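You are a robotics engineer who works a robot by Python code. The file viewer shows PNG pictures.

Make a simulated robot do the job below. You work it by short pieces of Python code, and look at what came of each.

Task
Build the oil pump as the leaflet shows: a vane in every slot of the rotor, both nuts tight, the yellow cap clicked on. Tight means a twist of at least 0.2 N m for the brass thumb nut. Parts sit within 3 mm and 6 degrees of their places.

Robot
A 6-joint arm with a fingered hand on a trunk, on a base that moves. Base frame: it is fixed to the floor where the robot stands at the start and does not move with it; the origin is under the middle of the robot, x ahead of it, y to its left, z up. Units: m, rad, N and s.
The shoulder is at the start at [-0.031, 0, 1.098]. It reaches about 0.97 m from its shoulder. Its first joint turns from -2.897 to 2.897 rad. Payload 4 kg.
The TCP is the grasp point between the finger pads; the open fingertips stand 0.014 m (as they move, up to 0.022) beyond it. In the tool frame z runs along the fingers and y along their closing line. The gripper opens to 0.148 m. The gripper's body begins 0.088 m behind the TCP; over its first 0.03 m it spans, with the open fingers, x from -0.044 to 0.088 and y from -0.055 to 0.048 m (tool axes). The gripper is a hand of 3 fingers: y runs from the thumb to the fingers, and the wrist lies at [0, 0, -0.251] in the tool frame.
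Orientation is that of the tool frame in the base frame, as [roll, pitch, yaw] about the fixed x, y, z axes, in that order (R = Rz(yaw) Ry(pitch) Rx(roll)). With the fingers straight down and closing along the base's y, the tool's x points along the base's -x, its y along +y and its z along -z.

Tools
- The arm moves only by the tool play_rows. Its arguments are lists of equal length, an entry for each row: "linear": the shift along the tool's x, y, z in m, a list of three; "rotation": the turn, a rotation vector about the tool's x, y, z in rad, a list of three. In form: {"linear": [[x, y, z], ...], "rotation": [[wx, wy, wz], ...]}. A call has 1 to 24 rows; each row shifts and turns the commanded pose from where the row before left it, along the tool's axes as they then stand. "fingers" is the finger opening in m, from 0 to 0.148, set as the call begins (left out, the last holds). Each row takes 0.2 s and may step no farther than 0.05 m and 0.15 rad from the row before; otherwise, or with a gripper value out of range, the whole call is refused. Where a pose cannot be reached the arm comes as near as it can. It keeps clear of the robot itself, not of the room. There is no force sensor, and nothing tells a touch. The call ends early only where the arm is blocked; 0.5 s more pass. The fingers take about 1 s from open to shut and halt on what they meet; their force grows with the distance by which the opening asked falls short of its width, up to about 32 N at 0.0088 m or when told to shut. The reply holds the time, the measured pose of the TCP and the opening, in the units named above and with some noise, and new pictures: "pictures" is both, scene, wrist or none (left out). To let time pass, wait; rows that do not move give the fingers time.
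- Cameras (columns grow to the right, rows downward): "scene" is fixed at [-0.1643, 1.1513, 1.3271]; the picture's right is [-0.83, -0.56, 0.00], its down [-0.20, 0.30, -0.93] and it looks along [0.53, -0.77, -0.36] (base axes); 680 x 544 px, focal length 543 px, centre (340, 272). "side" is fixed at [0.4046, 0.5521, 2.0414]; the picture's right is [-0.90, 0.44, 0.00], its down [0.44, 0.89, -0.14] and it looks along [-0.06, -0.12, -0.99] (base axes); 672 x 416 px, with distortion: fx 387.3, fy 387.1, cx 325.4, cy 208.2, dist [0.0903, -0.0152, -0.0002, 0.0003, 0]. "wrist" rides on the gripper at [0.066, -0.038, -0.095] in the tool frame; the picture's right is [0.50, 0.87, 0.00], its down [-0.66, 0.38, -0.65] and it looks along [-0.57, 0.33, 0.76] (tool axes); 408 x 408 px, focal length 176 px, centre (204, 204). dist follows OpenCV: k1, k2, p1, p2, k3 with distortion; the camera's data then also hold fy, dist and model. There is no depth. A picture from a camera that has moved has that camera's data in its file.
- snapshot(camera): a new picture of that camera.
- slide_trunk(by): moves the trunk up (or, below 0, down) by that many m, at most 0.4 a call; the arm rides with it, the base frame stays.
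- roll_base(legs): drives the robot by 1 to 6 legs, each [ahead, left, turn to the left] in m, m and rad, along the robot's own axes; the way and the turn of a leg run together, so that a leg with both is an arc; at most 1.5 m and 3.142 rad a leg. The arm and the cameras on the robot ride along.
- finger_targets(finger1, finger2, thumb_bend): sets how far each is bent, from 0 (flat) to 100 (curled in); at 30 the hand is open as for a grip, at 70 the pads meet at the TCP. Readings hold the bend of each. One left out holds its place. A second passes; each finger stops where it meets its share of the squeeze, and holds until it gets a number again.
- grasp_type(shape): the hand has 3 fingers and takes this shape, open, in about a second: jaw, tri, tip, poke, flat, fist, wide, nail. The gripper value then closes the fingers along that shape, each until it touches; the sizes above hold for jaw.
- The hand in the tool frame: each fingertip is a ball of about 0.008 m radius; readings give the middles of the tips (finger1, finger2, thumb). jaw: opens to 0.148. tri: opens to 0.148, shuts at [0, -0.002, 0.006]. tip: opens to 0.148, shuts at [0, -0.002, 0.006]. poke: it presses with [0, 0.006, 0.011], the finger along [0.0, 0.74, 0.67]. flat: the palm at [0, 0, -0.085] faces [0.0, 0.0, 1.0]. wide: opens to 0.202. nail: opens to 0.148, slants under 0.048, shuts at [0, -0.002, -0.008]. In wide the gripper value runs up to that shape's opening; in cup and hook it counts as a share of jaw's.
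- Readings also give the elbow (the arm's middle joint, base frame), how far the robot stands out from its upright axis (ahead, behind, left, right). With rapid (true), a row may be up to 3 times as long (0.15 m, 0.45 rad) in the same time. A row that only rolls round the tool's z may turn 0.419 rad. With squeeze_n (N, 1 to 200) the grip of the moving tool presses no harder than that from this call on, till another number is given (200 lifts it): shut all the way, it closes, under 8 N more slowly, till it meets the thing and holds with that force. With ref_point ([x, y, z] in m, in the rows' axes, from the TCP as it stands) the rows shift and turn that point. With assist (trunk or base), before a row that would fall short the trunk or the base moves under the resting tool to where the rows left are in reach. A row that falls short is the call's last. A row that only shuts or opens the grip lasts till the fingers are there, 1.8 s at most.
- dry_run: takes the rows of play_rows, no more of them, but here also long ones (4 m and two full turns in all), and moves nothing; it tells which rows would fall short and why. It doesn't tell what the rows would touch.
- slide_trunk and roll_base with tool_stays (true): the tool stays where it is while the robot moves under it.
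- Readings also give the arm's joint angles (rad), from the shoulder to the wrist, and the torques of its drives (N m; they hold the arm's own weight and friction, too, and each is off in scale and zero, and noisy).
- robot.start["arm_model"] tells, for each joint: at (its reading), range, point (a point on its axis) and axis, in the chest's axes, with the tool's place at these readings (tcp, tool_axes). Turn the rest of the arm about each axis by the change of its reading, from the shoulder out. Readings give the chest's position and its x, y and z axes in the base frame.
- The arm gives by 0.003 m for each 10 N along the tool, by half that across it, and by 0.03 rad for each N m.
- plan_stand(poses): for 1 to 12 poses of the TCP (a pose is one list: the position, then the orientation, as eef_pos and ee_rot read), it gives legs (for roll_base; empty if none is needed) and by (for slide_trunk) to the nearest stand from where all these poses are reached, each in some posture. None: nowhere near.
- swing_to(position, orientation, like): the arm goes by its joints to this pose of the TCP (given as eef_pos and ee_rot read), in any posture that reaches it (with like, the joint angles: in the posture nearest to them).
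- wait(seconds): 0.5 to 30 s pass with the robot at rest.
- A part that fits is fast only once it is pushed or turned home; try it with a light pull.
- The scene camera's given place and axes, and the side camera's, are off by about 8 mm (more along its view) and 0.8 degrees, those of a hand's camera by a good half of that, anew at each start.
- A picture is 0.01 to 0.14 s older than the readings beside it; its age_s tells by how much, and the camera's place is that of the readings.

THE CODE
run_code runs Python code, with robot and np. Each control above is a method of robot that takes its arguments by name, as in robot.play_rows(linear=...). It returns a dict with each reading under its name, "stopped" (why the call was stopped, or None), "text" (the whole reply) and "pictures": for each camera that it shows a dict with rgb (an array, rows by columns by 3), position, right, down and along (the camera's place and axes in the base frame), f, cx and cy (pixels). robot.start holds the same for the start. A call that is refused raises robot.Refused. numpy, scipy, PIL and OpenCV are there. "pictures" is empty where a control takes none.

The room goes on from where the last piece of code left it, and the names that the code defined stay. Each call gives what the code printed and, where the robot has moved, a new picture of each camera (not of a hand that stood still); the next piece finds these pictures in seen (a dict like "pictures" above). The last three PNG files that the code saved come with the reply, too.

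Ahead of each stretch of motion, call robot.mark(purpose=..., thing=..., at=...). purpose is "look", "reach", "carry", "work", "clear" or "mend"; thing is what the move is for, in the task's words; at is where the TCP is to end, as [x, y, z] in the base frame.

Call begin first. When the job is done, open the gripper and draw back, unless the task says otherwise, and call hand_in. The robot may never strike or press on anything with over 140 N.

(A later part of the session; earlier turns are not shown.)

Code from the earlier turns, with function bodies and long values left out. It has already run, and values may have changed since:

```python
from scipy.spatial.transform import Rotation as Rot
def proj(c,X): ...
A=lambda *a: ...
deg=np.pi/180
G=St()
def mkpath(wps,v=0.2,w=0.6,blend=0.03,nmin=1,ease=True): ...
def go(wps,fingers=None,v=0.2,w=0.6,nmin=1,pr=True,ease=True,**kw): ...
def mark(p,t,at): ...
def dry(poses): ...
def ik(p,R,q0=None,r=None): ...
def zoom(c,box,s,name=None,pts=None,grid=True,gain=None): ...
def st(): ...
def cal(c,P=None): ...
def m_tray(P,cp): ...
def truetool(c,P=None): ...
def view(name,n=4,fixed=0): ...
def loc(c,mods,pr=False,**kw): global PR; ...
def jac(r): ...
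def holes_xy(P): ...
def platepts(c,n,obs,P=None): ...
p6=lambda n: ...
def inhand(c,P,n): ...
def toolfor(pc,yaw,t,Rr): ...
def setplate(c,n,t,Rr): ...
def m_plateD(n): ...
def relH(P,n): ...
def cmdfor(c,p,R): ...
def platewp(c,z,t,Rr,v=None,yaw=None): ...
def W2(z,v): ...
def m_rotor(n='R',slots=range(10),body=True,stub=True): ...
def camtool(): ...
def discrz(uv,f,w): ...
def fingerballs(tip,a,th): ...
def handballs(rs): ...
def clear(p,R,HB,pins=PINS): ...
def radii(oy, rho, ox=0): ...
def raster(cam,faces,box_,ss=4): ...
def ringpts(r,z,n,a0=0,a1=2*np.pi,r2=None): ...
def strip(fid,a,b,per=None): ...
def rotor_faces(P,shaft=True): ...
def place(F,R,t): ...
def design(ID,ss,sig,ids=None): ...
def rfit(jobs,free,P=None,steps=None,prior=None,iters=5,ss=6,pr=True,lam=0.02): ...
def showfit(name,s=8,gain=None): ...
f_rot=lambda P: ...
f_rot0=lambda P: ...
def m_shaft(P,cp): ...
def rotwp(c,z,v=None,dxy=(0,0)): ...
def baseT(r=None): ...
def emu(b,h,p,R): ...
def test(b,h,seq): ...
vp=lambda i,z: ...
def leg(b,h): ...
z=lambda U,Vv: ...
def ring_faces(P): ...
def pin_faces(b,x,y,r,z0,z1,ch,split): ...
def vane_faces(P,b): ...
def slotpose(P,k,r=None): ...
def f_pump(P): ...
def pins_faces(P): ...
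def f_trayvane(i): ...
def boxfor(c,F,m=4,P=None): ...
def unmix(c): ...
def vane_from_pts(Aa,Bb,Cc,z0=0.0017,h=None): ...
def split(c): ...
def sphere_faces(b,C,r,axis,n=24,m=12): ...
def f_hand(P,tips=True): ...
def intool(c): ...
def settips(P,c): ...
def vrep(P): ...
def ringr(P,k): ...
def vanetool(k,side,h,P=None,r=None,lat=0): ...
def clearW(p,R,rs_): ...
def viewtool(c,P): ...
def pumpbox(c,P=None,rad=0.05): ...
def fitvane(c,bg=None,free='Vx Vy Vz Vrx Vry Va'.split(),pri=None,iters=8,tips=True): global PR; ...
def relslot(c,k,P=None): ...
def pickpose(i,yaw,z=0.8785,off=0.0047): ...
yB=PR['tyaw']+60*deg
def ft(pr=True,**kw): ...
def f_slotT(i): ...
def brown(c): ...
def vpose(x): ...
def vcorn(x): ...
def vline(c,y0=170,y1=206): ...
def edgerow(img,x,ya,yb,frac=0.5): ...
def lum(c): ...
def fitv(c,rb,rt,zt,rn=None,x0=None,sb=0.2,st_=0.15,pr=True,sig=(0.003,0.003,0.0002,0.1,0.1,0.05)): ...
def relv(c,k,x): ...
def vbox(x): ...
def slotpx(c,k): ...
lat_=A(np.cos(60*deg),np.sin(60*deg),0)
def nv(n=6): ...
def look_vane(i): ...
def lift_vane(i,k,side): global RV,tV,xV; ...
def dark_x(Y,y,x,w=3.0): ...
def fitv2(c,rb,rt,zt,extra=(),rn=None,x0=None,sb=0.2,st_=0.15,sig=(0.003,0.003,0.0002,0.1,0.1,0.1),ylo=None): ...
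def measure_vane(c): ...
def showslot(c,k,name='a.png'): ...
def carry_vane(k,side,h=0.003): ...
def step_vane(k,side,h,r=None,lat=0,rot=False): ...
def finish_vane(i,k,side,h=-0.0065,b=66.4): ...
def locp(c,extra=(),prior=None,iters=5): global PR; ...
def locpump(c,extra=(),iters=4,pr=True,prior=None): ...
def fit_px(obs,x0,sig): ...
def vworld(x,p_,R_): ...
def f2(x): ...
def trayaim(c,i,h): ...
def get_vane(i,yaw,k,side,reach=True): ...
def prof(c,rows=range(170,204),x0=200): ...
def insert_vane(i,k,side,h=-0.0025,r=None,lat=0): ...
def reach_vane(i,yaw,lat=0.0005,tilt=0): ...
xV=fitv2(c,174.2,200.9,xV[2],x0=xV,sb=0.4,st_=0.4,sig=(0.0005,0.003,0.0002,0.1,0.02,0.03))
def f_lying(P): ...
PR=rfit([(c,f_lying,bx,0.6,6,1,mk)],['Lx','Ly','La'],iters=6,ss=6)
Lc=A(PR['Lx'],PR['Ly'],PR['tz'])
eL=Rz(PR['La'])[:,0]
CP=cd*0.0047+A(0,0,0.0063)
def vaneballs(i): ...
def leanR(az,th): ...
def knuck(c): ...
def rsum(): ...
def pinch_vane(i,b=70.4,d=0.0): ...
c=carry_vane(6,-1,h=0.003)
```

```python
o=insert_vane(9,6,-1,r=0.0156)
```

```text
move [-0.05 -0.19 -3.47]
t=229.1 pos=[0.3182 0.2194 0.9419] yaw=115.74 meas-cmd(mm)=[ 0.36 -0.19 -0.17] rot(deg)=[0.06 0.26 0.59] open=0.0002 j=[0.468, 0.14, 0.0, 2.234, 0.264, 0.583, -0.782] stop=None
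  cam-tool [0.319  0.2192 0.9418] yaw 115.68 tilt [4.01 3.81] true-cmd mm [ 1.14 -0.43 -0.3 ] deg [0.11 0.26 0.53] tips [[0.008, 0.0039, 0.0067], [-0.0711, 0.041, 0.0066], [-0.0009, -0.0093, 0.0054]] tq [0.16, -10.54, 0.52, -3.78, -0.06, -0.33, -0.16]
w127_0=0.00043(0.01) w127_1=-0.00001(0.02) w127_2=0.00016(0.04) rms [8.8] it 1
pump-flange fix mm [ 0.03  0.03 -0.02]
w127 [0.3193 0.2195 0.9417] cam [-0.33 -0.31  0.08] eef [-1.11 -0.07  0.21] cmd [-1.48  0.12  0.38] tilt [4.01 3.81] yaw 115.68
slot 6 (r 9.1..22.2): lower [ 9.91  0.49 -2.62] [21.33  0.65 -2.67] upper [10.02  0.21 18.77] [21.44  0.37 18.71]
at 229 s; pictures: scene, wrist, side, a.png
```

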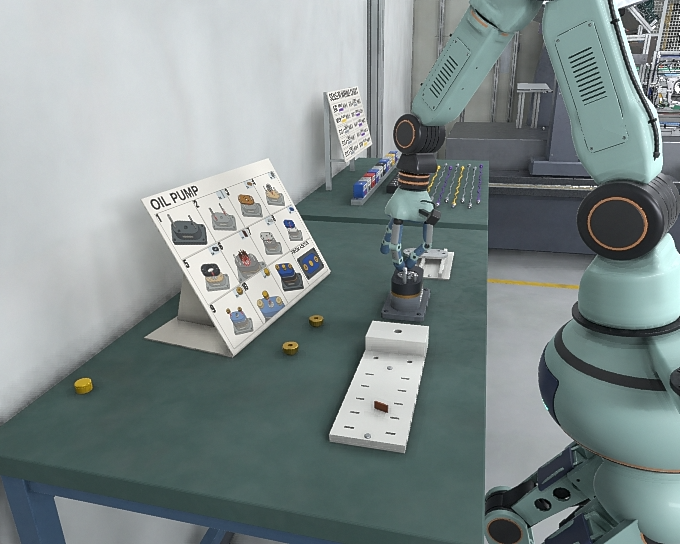

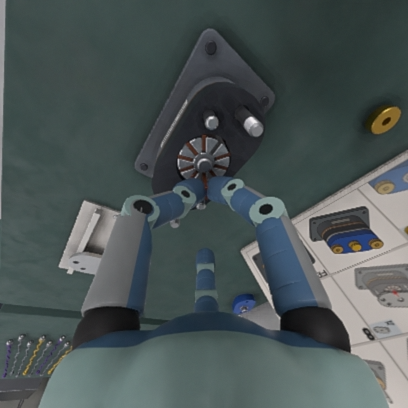

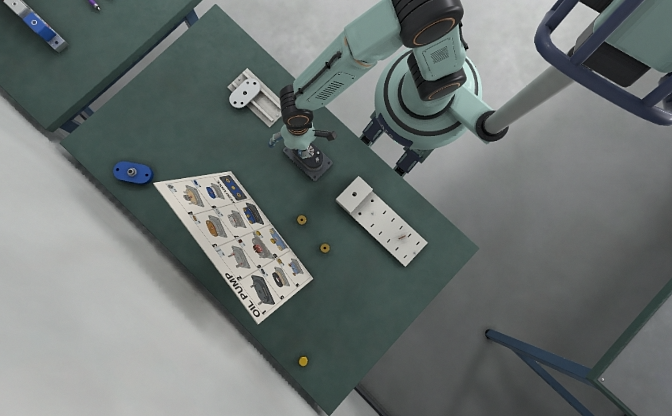

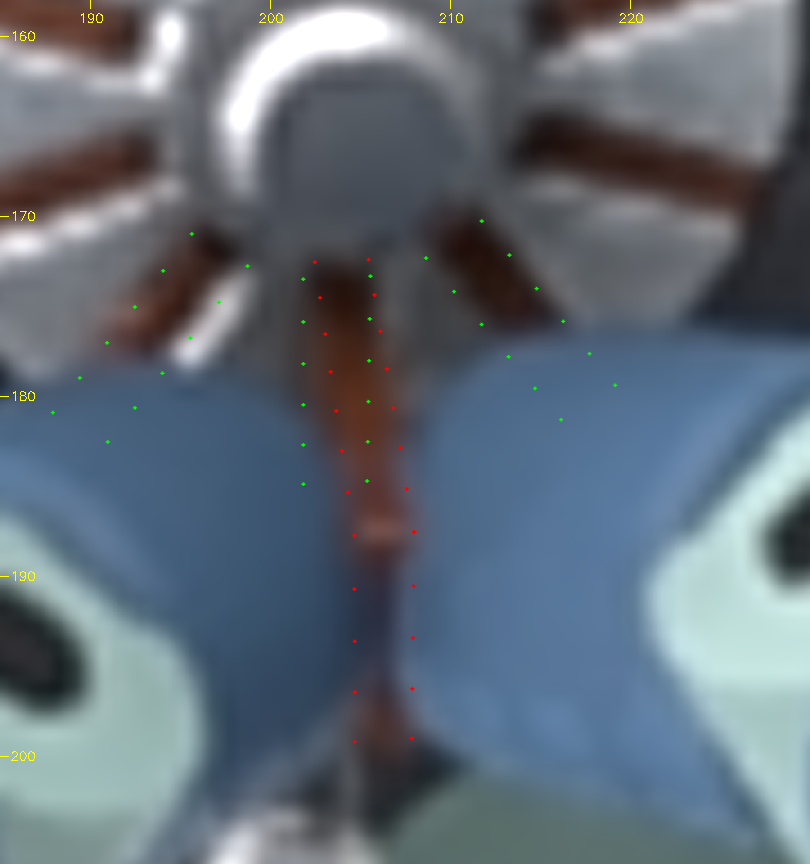

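```python
finish_vane(9,6,-1,h=-0.0065,b=67.0);print(rsum())
al=47*deg
Rp=leanR(np.pi+PR['La'],al);ctp=Lc-eL*0.0057+A(0,0,0.0086);pp=ctp-Rp@CP-Rp@lat_*0.0004
def slerp(Ra_,Rb_,s): return Rot.from_rotvec(Rot.from_matrix(Rb_@Ra_.T).as_rotvec()*s).as_matrix()@Ra_
q=G.p.copy()
wps=[(q+A(0,0,0.02),None,0.12),(A(q[0],q[1],0.985),None),(A(pp[0]+0.03,pp[1]-0.05,0.97),slerp(G.R,Rp,0.8)),(pp+A(0,0,0.045),Rp),(pp+A(0,0,0.0125),Rp,0.06)]
path=mkpath(wps,0.22,0.6);print(len(path),dry(path)['text'])
qq=np.array(G.r['joint angles'])
for p_,R_ in path[::2]+[path[-1]]:
    qq,er=ik(p_,R_,qq);print(p_.round(3),qq.round(2),round(er,4),'cam z',(p_+R_@A(0.088,-0.055,-0.088))[2].round(3))
```

```text
t=229.8 pos=[0.3187 0.2187 0.9383] yaw=115.74 meas-cmd(mm)=[ 1.16 -0.41  0.08] rot(deg)=[0.06 0.26 0.59] open=0.0003 j=[0.471, 0.148, 0.0, 2.238, 0.269, 0.572, -0.792] stop=None
  cam-tool [0.319  0.2177 0.9381] yaw 115.63 tilt [4.03 3.87] true-cmd mm [ 1.42 -1.41 -0.07] deg [0.17 0.24 0.47] tips [[0.008, 0.0039, 0.0067], [-0.0711, 0.041, 0.0066], [-0.0009, -0.0093, 0.0054]] tq [0.15, -10.9, 0.62, -3.61, -0.14, -0.33, -0.15]
bend [66.0, 30.0, 67.0] tips [[0.0122, 0.0076, 0.0066], [-0.0711, 0.041, 0.0066], [-0.0004, -0.0141, 0.006]] open 0.0094 None
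(np.float64(14.365509926170153), np.float64(14.1))
16 would fall short: row 12 (row 12: the arm would meet the robot's body; short by 0.038 m and 0.105 rad; another posture of the arm reaches the last pose; with assist the robot looks for a place from which the rows are in reach)
fingertips at the last pose, as now bent (base frame): [[0.152, 0.599, 0.883], [0.212, 0.587, 0.948], [0.151, 0.574, 0.883]]
[0.318 0.219 0.946] [ 0.47  0.12  0.    2.23  0.26  0.59 -0.77] 0.0 cam z 1.031
[0.306 0.246 0.983] [ 0.39 -0.01  0.    2.28  0.19  0.62 -0.67] 0.0 cam z 1.062
[0.274 0.323 0.98 ] [ 0.07 -0.13  0.    2.45 -0.14  0.41 -0.2 ] 0.0 cam z 1.041
[0.241 0.399 0.976] [-0.33 -0.13  0.    2.54 -0.87  0.42  0.74] 0.0 cam z 1.017
[0.208 0.476 0.973] [-0.72 -0.01  0.    2.51 -1.23  0.63  1.29] 0.0 cam z 0.993
[0.176 0.548 0.958] [-0.99  0.2   0.    2.42 -1.36  0.84  1.54] 0.0 cam z 0.957
[0.153 0.586 0.917] [-1.11  0.43  0.    2.36 -1.48  0.95  1.72] 0.0 cam z 0.902
[0.153 0.587 0.896] [-1.1   0.49  0.    2.35 -1.53  0.95  1.79] 0.0 cam z 0.88
[0.153 0.587 0.892] [-1.1   0.5   0.    2.35 -1.54  0.95  1.81] 0.0 cam z 0.876
at 231 s; pictures: scene, wrist, side, a.png
```

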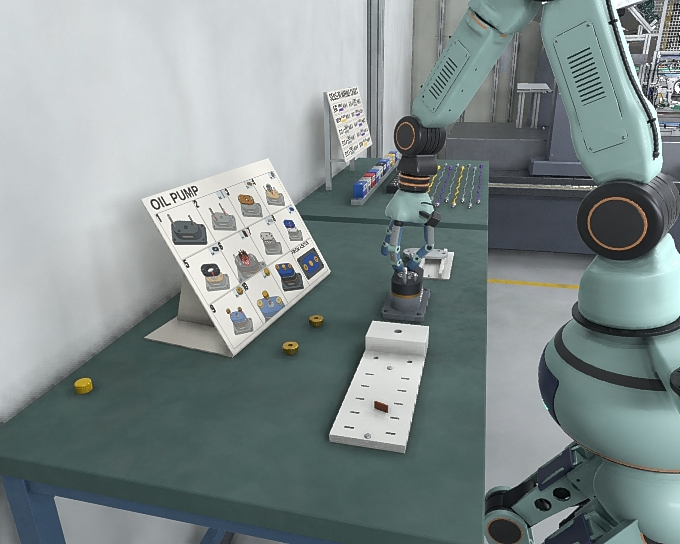

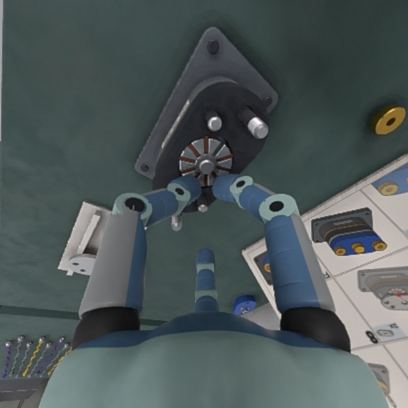

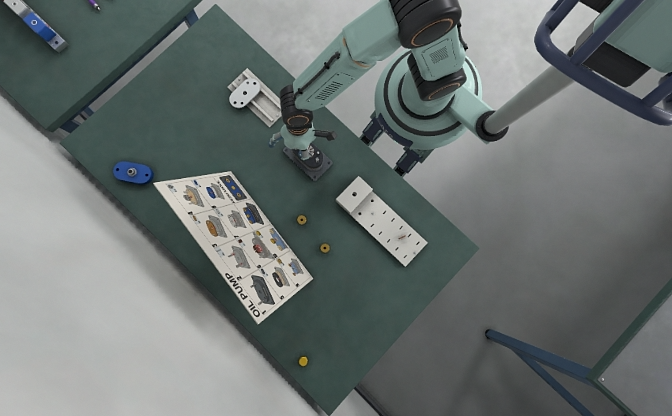

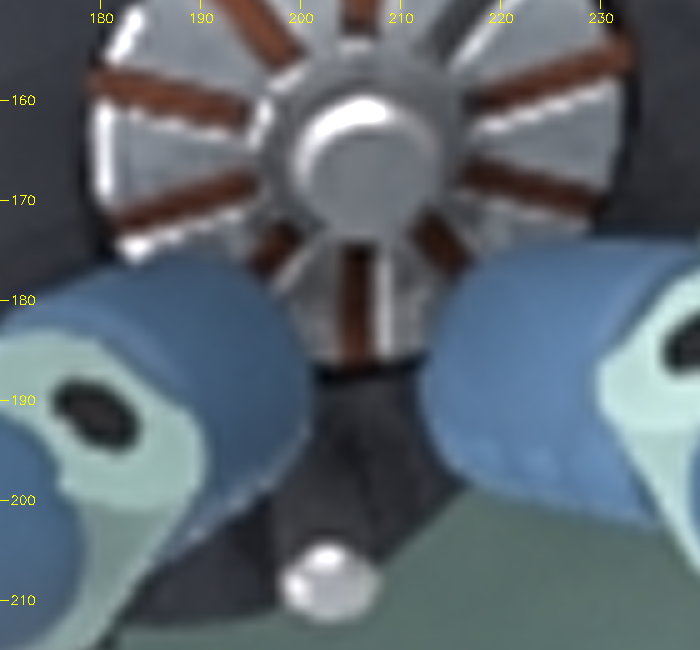

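```python
def leanp(a,dz): 
    R=leanR(np.pi+PR['La'],a*deg);return (ctp+A(0,0,dz)-R@CP-R@lat_*0.0004,R)
for mid in ([(5,0.06),(25,0.03),(47,0.0125)],[(15,0.06),(35,0.025),(47,0.0125)],[(20,0.06),(40,0.03),(47,0.0125)],[(5,0.06),(25,0.03),(47,0.02),(47,0.0)]):
    wps=[(q+A(0,0,0.02),None,0.12),(A(q[0],q[1],0.985),None)]+[leanp(a,dz) for a,dz in mid]
    path=mkpath(wps,0.22,0.6);print(len(path),dry(path)['text'].split('\n')[0])
for dz in(0.0,0.0125,0.02,0.03,0.04):
    wps=[(q+A(0,0,0.02),None,0.12),(A(q[0],q[1],0.985),None),leanp(5,0.06),leanp(25,0.02),leanp(47,0.0),leanp(47,dz+1e-4)]
    print(dz,dry(mkpath(wps,0.22,0.6))['text'].split('\n')[0])
```

```text
19 every row is in reach
17 every row is in reach
17 every row is in reach
19 every row is in reach
0.0 every row is in reach
0.0125 every row is in reach
0.02 every row is in reach
0.03 every row is in reach
0.04 every row is in reach
at 231 s; pictures: scene, wrist, side
```

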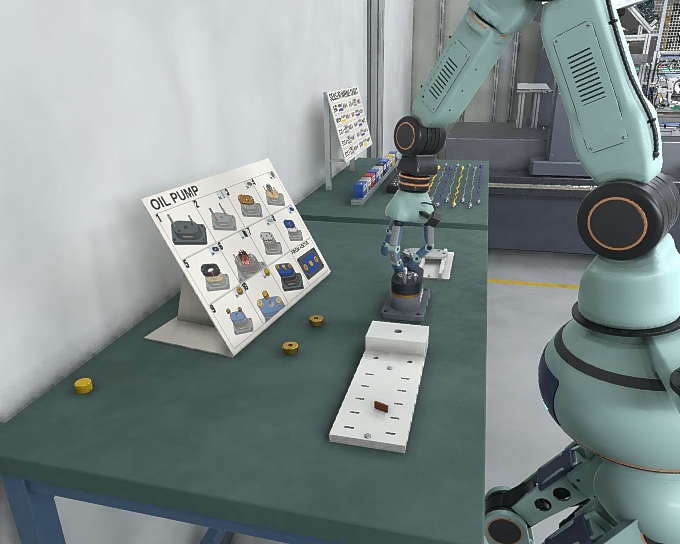

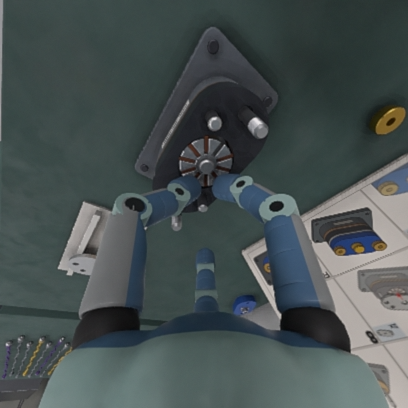

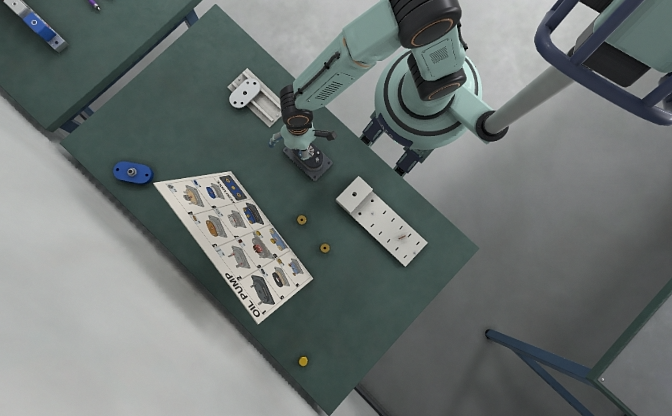

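```python
mark('mend','fallen vane',leanp(47,0)[0])
wps=[(q+A(0,0,0.02),None,0.12),(A(q[0],q[1],0.985),None),leanp(12,0.06),leanp(47,0.025),leanp(47,0.0135)+(0.04,)]
go(wps,v=0.22,w=0.6,squeeze_n=8)
c=view('w130',n=8,fixed=16);G.n=130;st();print(rsum())
loc(c,[m_tray],pr=True)
Lb=lambda:np.array([A(PR['Lx'],PR['Ly'],PR['tz'])+eL*s*0.0107+A(0,t,z) for s in(1,-1) for z in(0,0.0057,0.0114) for t in(-.00127,.00127)])
zoom(c,(170,160,245,235),12,'a.png',pts=proj(cal(c),Lb()))
p_,R_=truetool(c);tips=np.array(G.r['fingertips'])[[0,2]]@R_.T+p_
zoom(c['S'],(355,365,425,425),14,'b.png',pts=proj(cal(c['S']),tips))
```

```text
t=235.4 pos=[0.1514 0.5876 0.8927] yaw=140.43 meas-cmd(mm)=[-1.23  0.51 -0.01] rot(deg)=[-0.01  0.37  0.31] open=0.0082 j=[-1.105, 0.496, 0.0, 2.356, -1.534, 0.939, 1.801] stop=None
  cam-tool [0.1512 0.5858 0.8926] yaw 140.47 tilt [41.57  0.27] true-cmd mm [-1.4  -1.29 -0.15] deg [-0.06  0.49  0.26] tips [[0.0113, 0.0066, 0.0059], [-0.0711, 0.041, 0.0066], [-0.0004, -0.0141, 0.006]] tq [-1.67, -12.62, 0.65, -1.4, -0.42, 0.38, -0.12]
(np.float64(13.086087062764156), np.float64(14.1))

rms [(107, 0.26)]
w130 [0.1516 0.5868 0.8933] cam [-0.33 -0.94 -0.75] eef [-0.17  0.85 -0.61] cmd [ 1.06  0.34 -0.6 ] tilt [41.56  0.32] yaw 140.41
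at 235 s; pictures: scene, wrist, side, a.png, b.png
```

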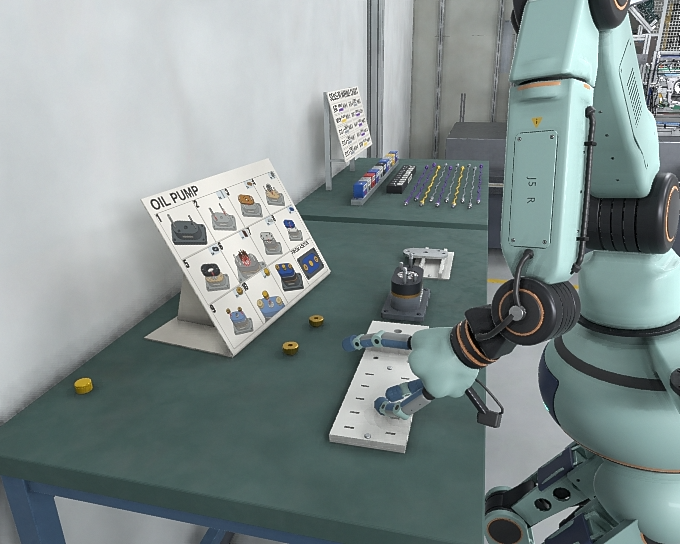

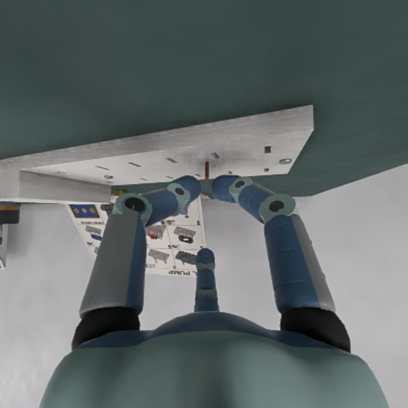

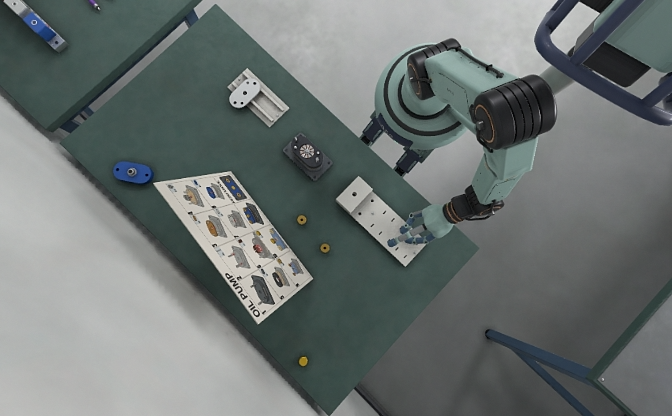

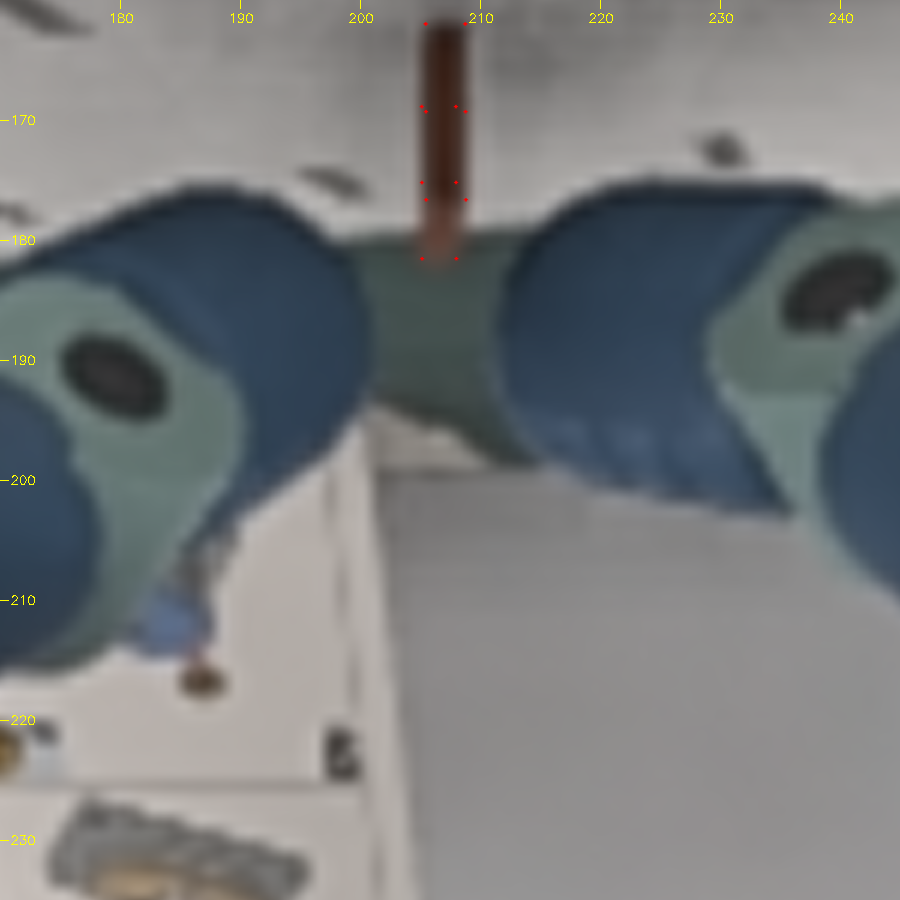

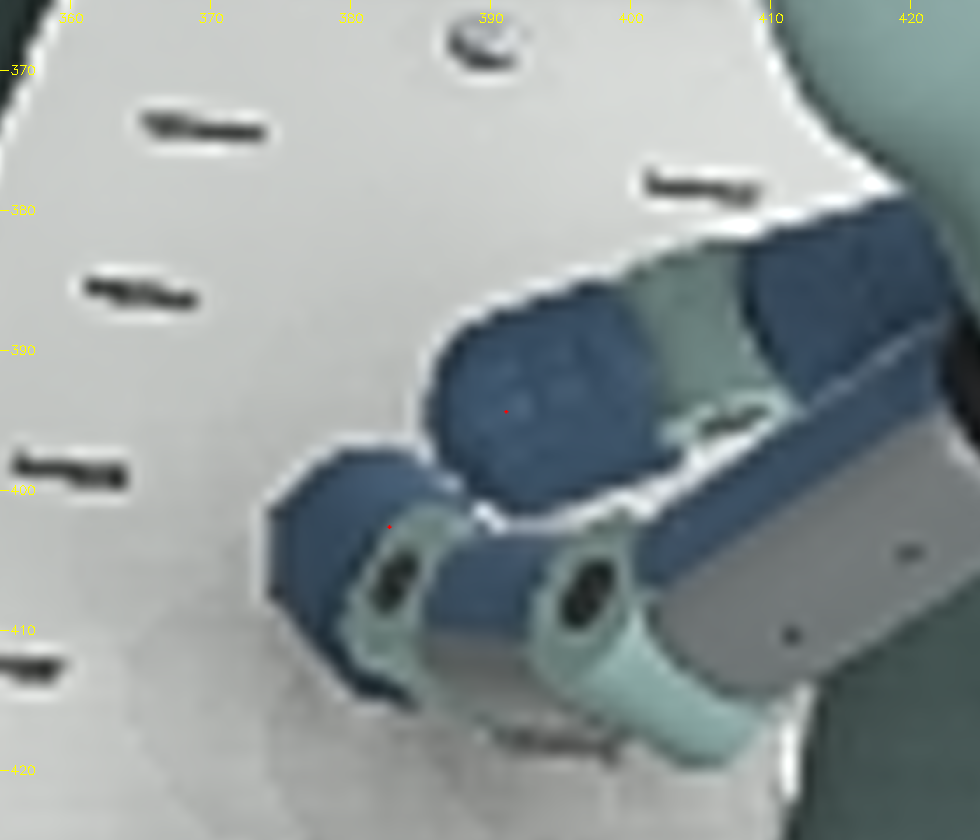

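```python
p,R=leanp(47,0.0005);p=p+eL*0.0004+R@lat_*0.0002;pc,Rc=cmdfor(c,p,R);print((pc-G.p)*1000)
go([(pc,None)],v=0.025,squeeze_n=10)
c=nv(8);st();loc(c,[m_tray],pr=True)
p_,R_=truetool(c);print('balls',np.array(G.r['fingertips'])[[0,2]]@R_.T+p_,'CP',p_+R_@CP)
zoom(c,(180,165,235,215),16,'a.png',pts=proj(cal(c),Lb()))
```

```text
[  1.4623   0.5443 -13.6025]
t=236.6 pos=[0.1522 0.5875 0.8809] yaw=140.43 meas-cmd(mm)=[-1.89 -0.14  1.79] rot(deg)=[-0.04  0.4   0.28] open=0.0074 j=[-1.094, 0.534, 0.0, 2.349, -1.564, 0.937, 1.838] stop=None
  cam-tool [0.153  0.5856 0.8807] yaw 140.43 tilt [41.62  0.27] true-cmd mm [-1.04 -2.03  1.64] deg [-0.07  0.41  0.26] tips [[0.0113, 0.0066, 0.0059], [-0.0711, 0.041, 0.0066], [-0.0003, -0.0137, 0.0048]] tq [-2.11, -12.31, 0.65, -1.49, -0.34, -0.07, -0.18]

rms [(87, 0.36)]
w131 [0.1523 0.5864 0.8808] cam [ 0.74 -0.76 -0.02] eef [-0.11  1.13  0.13] cmd [ 1.79  1.27 -1.66] tilt [41.61  0.28] yaw 140.39
balls [[0.1521 0.5977 0.872 ]
 [0.1513 0.5743 0.8727]] CP [0.1536 0.5864 0.873 ]
at 237 s; pictures: scene, wrist, side, a.png
```

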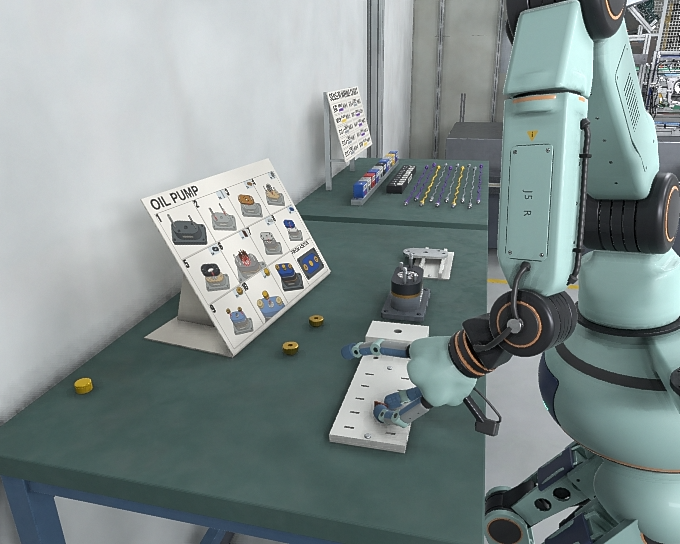

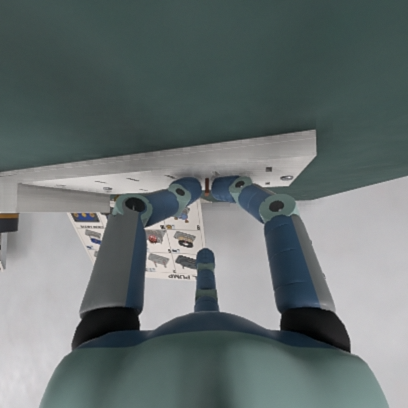

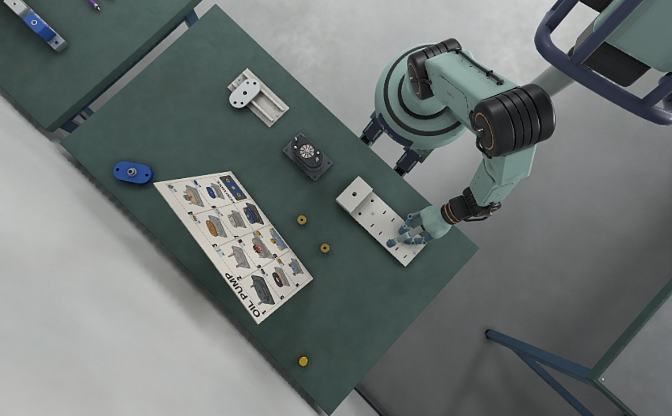

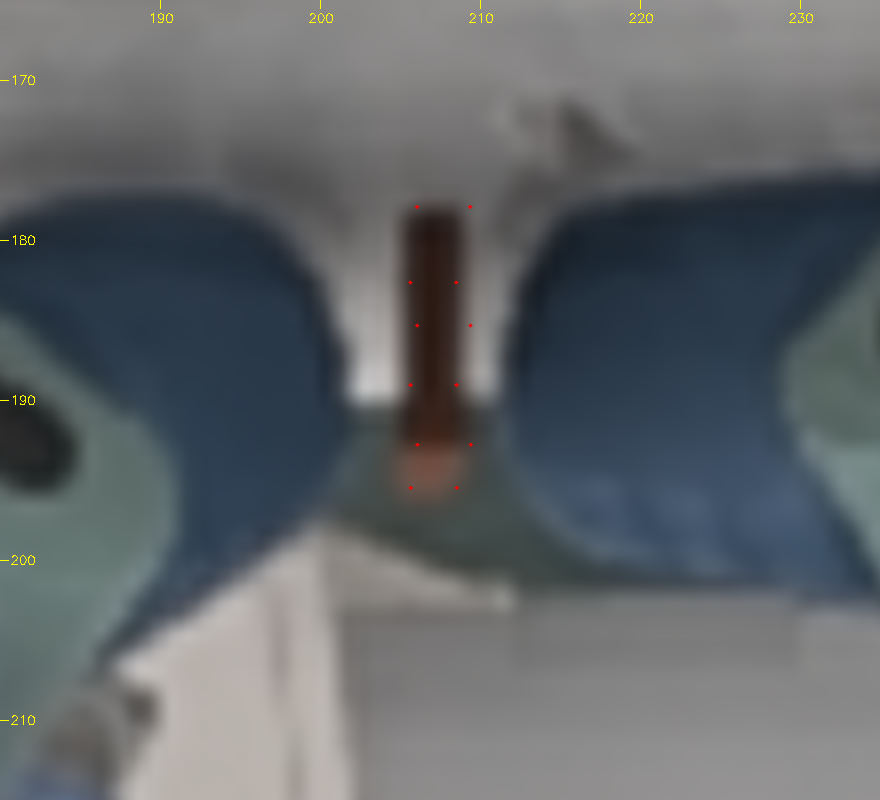

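```python
ft(finger1=70.3,thumb_bend=70.3);print(rsum())
c=nv(8);st();loc(c,[m_tray],pr=True)
p_,R_=truetool(c);print('balls',np.array(G.r['fingertips'])[[0,2]]@R_.T+p_,'CP',p_+R_@CP,knuck(c))
zoom(c,(180,165,235,215),16,'a.png',pts=proj(cal(c),Lb()))
```

```text
bend [69.0, 30.0, 69.0] tips [[0.0084, 0.0031, 0.0075], [-0.0711, 0.041, 0.0066], [-0.0001, -0.0104, 0.0065]] open 0.0002 None
(np.float64(8.824613391789283), np.float64(10.4))
  cam-tool [0.1531 0.586  0.8804] yaw 140.42 tilt [41.6   0.32] true-cmd mm [-0.95 -1.59  1.27] deg [-0.    0.44  0.27] tips [[0.0084, 0.0031, 0.0075], [-0.0711, 0.041, 0.0066], [-0.0001, -0.0104, 0.0065]] tq [-2.59, -13.36, 0.66, -0.97, -0.12, 0.34, -0.22]

rms [(88, 0.28)]
w132 [0.1529 0.5871 0.8802] cam [ 0.23 -1.01  0.19] eef [-0.61  0.84  0.32] cmd [ 1.18  0.58 -1.07] tilt [41.58  0.35] yaw 140.38
balls [[0.1544 0.594  0.8709]
 [0.1542 0.578  0.872 ]] CP [0.1543 0.5871 0.8724] (np.float64(46.61813186813188), [[185.5, 193.4], [232.2, 186.6]])
at 238 s; pictures: scene, wrist, side, a.png
```

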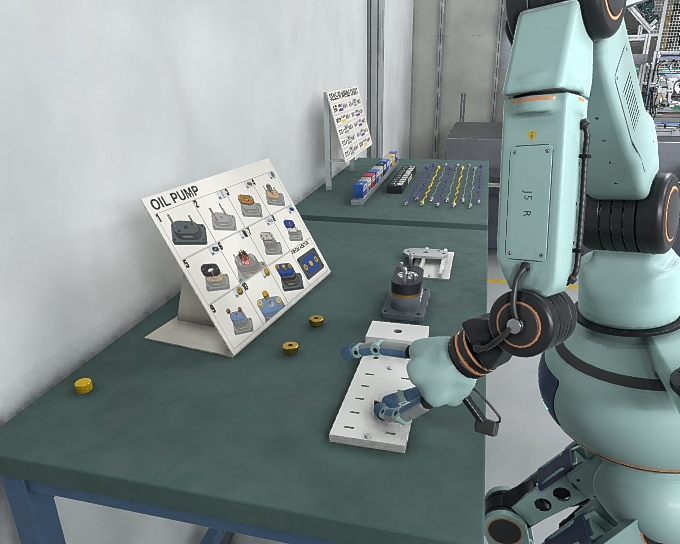

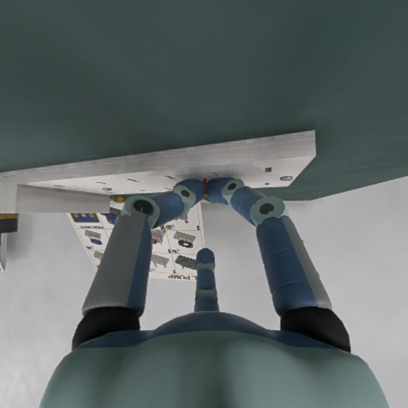

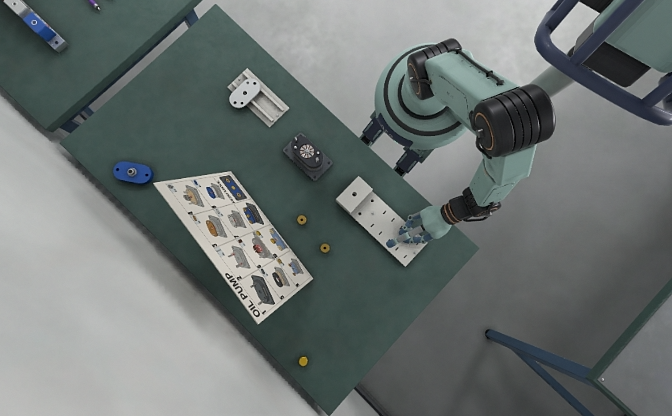

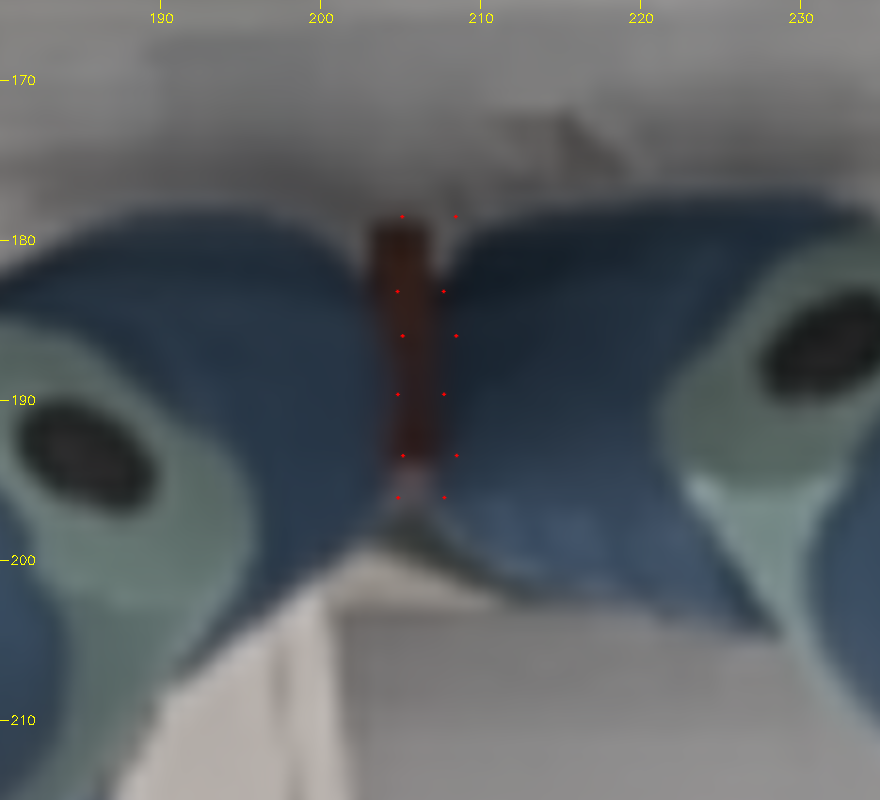

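```python
mark('mend','fallen vane',vanetool(0,-1,-0.006)[0])
p1,R1=leanp(0,0.034)
go([(G.p+A(0,0,0.012),None,0.03),(leanp(44,0.02)[0]+A(0.0015,0.0005,0),leanp(44,0.02)[1],0.08),(p1,R1)],w=0.55)
c=view('w133',n=10,fixed=30);G.n=133;st();print(rsum(),knuck(c))
loc(c,[m_tray],pr=True)
zoom(c,(188,168,226,210),22,'a.png',gain=(0,170))
zoom(c['S'],(355,365,410,415),18,'b.png')
```

```text
t=240.2 pos=[0.157  0.5865 0.913 ] yaw=150.11 meas-cmd(mm)=[-1.73 -0.61  1.22] rot(deg)=[ 0.16  0.1  -0.05] open=0.0001 j=[-0.663, 0.29, 0.0, 2.124, -0.162, 0.611, 0.084] stop=None
  cam-tool [0.1575 0.5849 0.9137] yaw 150.16 tilt [-0.08  0.08] true-cmd mm [-1.21 -2.26  1.91] deg [ 0.08  0.08 -0.01] tips [[0.0073, 0.0022, 0.0069], [-0.0711, 0.041, 0.0066], [0.0003, -0.0107, 0.0069]] tq [-1.56, -12.34, 0.65, -4.03, -0.1, -0.19, -0.2]
(np.float64(7.421985447626403), np.float64(10.7)) (np.float64(46.5), [[184.0, 193.0], [230.5, 187.0]])

rms [(98, 0.07)]
w133 [0.1581 0.5864 0.913 ] cam [-0.62 -1.51  0.69] eef [-1.14  0.13  0.  ] cmd [ 0.59  0.74 -1.22] tilt [-0.09  0.1 ] yaw 150.15
at 240 s; pictures: scene, wrist, side, a.png, b.png
```

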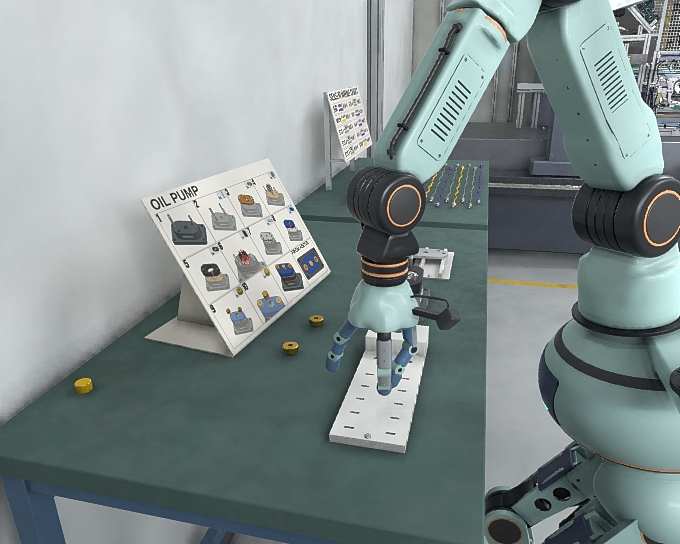

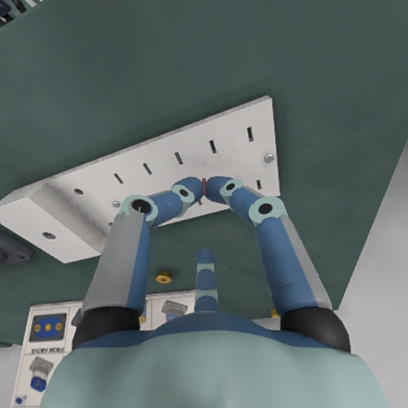

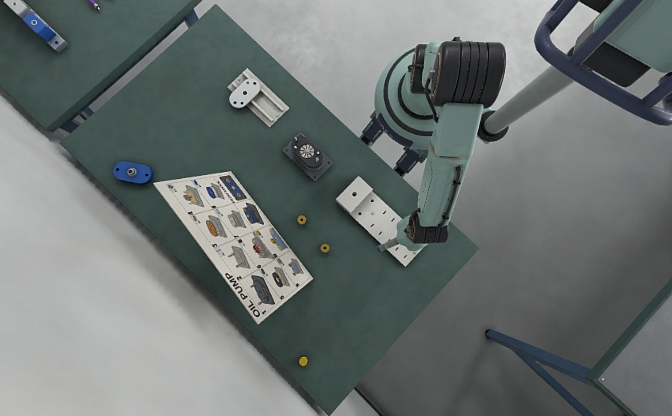

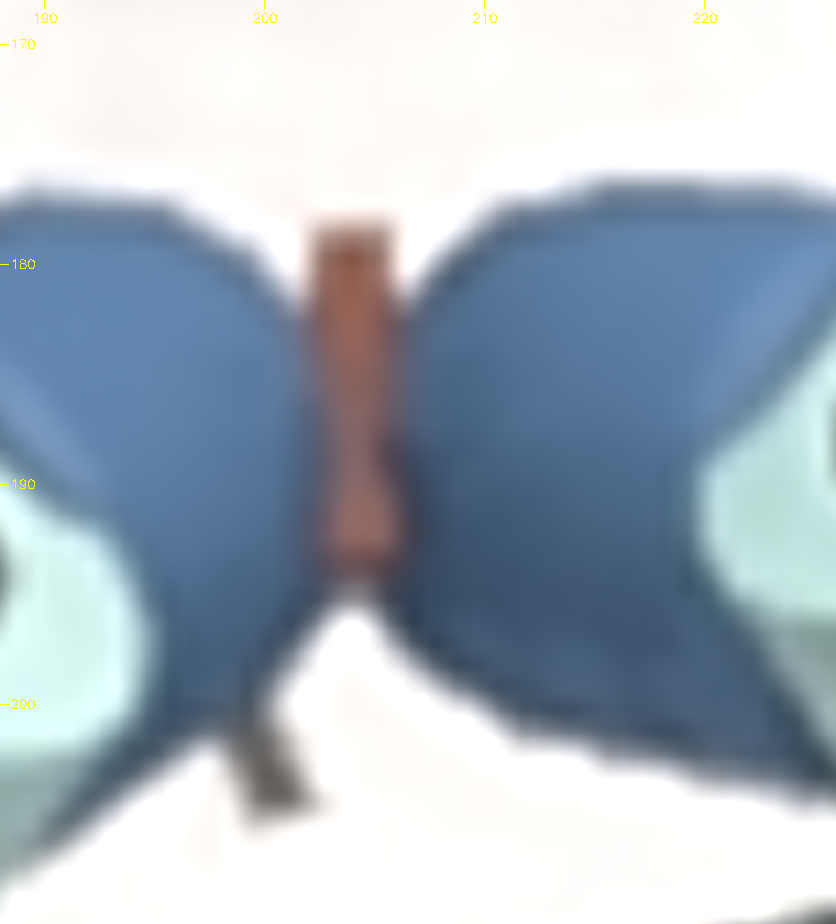

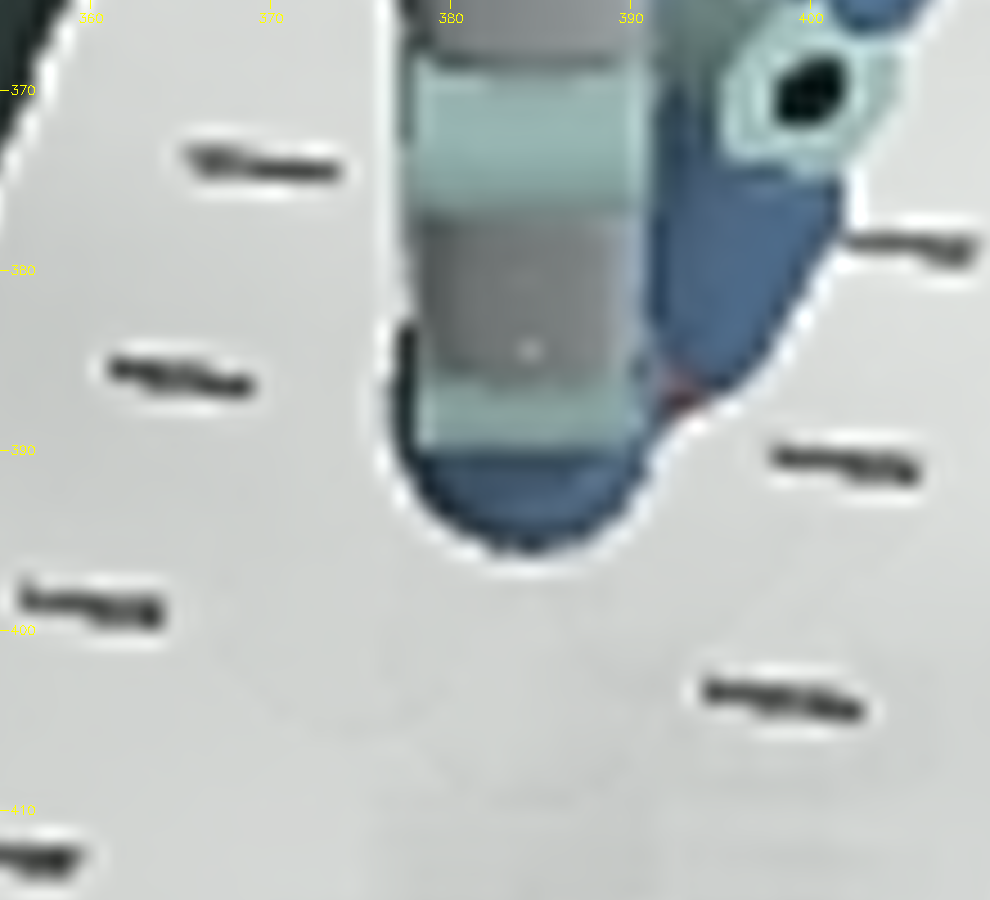

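```python
R2=leanR((100+180)*deg,-15*deg);p2=A(0.185,0.53,0.917)-R2@CP
go([(p2,R2)],w=0.7)
c=view('w134',n=10,fixed=40);G.n=134;st();print(rsum(),knuck(c))
loc(c,[m_tray],pr=True)
zoom(c,(188,168,226,210),22,'a.png',gain=(0,170))
p_,R_=truetool(c);u=proj(cal(c['S']),np.array([p_+R_@CP]))[0];print(u)
zoom(c['S'],(u[0]-22,u[1]-16,u[0]+22,u[1]+26),20,'b.png')
```

```text
t=243.7 pos=[0.1838 0.5368 0.9212] yaw=-110.58 meas-cmd(mm)=[-0.13  0.72 -0.67] rot(deg)=[-0.03  0.23  0.24] open=0.0 j=[-0.651, 0.325, 0.0, 2.056, -0.354, 0.867, -1.539] stop=None
  cam-tool [0.185  0.5343 0.9223] yaw -110.65 tilt [  2.45 -14.61] true-cmd mm [ 1.07 -1.78  0.47] deg [-0.01  0.17  0.18] tips [[0.0073, 0.0022, 0.0069], [-0.0711, 0.041, 0.0066], [0.0003, -0.0107, 0.0069]] tq [-1.18, -13.43, 0.59, -3.49, -0.27, -0.07, -0.19]
(np.float64(7.421985447626403), np.float64(10.7)) (np.float64(46.7781036168133), [[183.7, 192.9], [230.4, 187.0]])

rms [(76, 0.15)]
w134 [0.1841 0.536  0.9223] cam [ 0.88 -1.67  0.01] eef [-0.32  0.84 -1.14] cmd [-0.2   0.11 -0.47] tilt [  2.45 -14.6 ] yaw -110.63
[385.9865 353.7828]
at 244 s; pictures: scene, wrist, side, a.png, b.png
```

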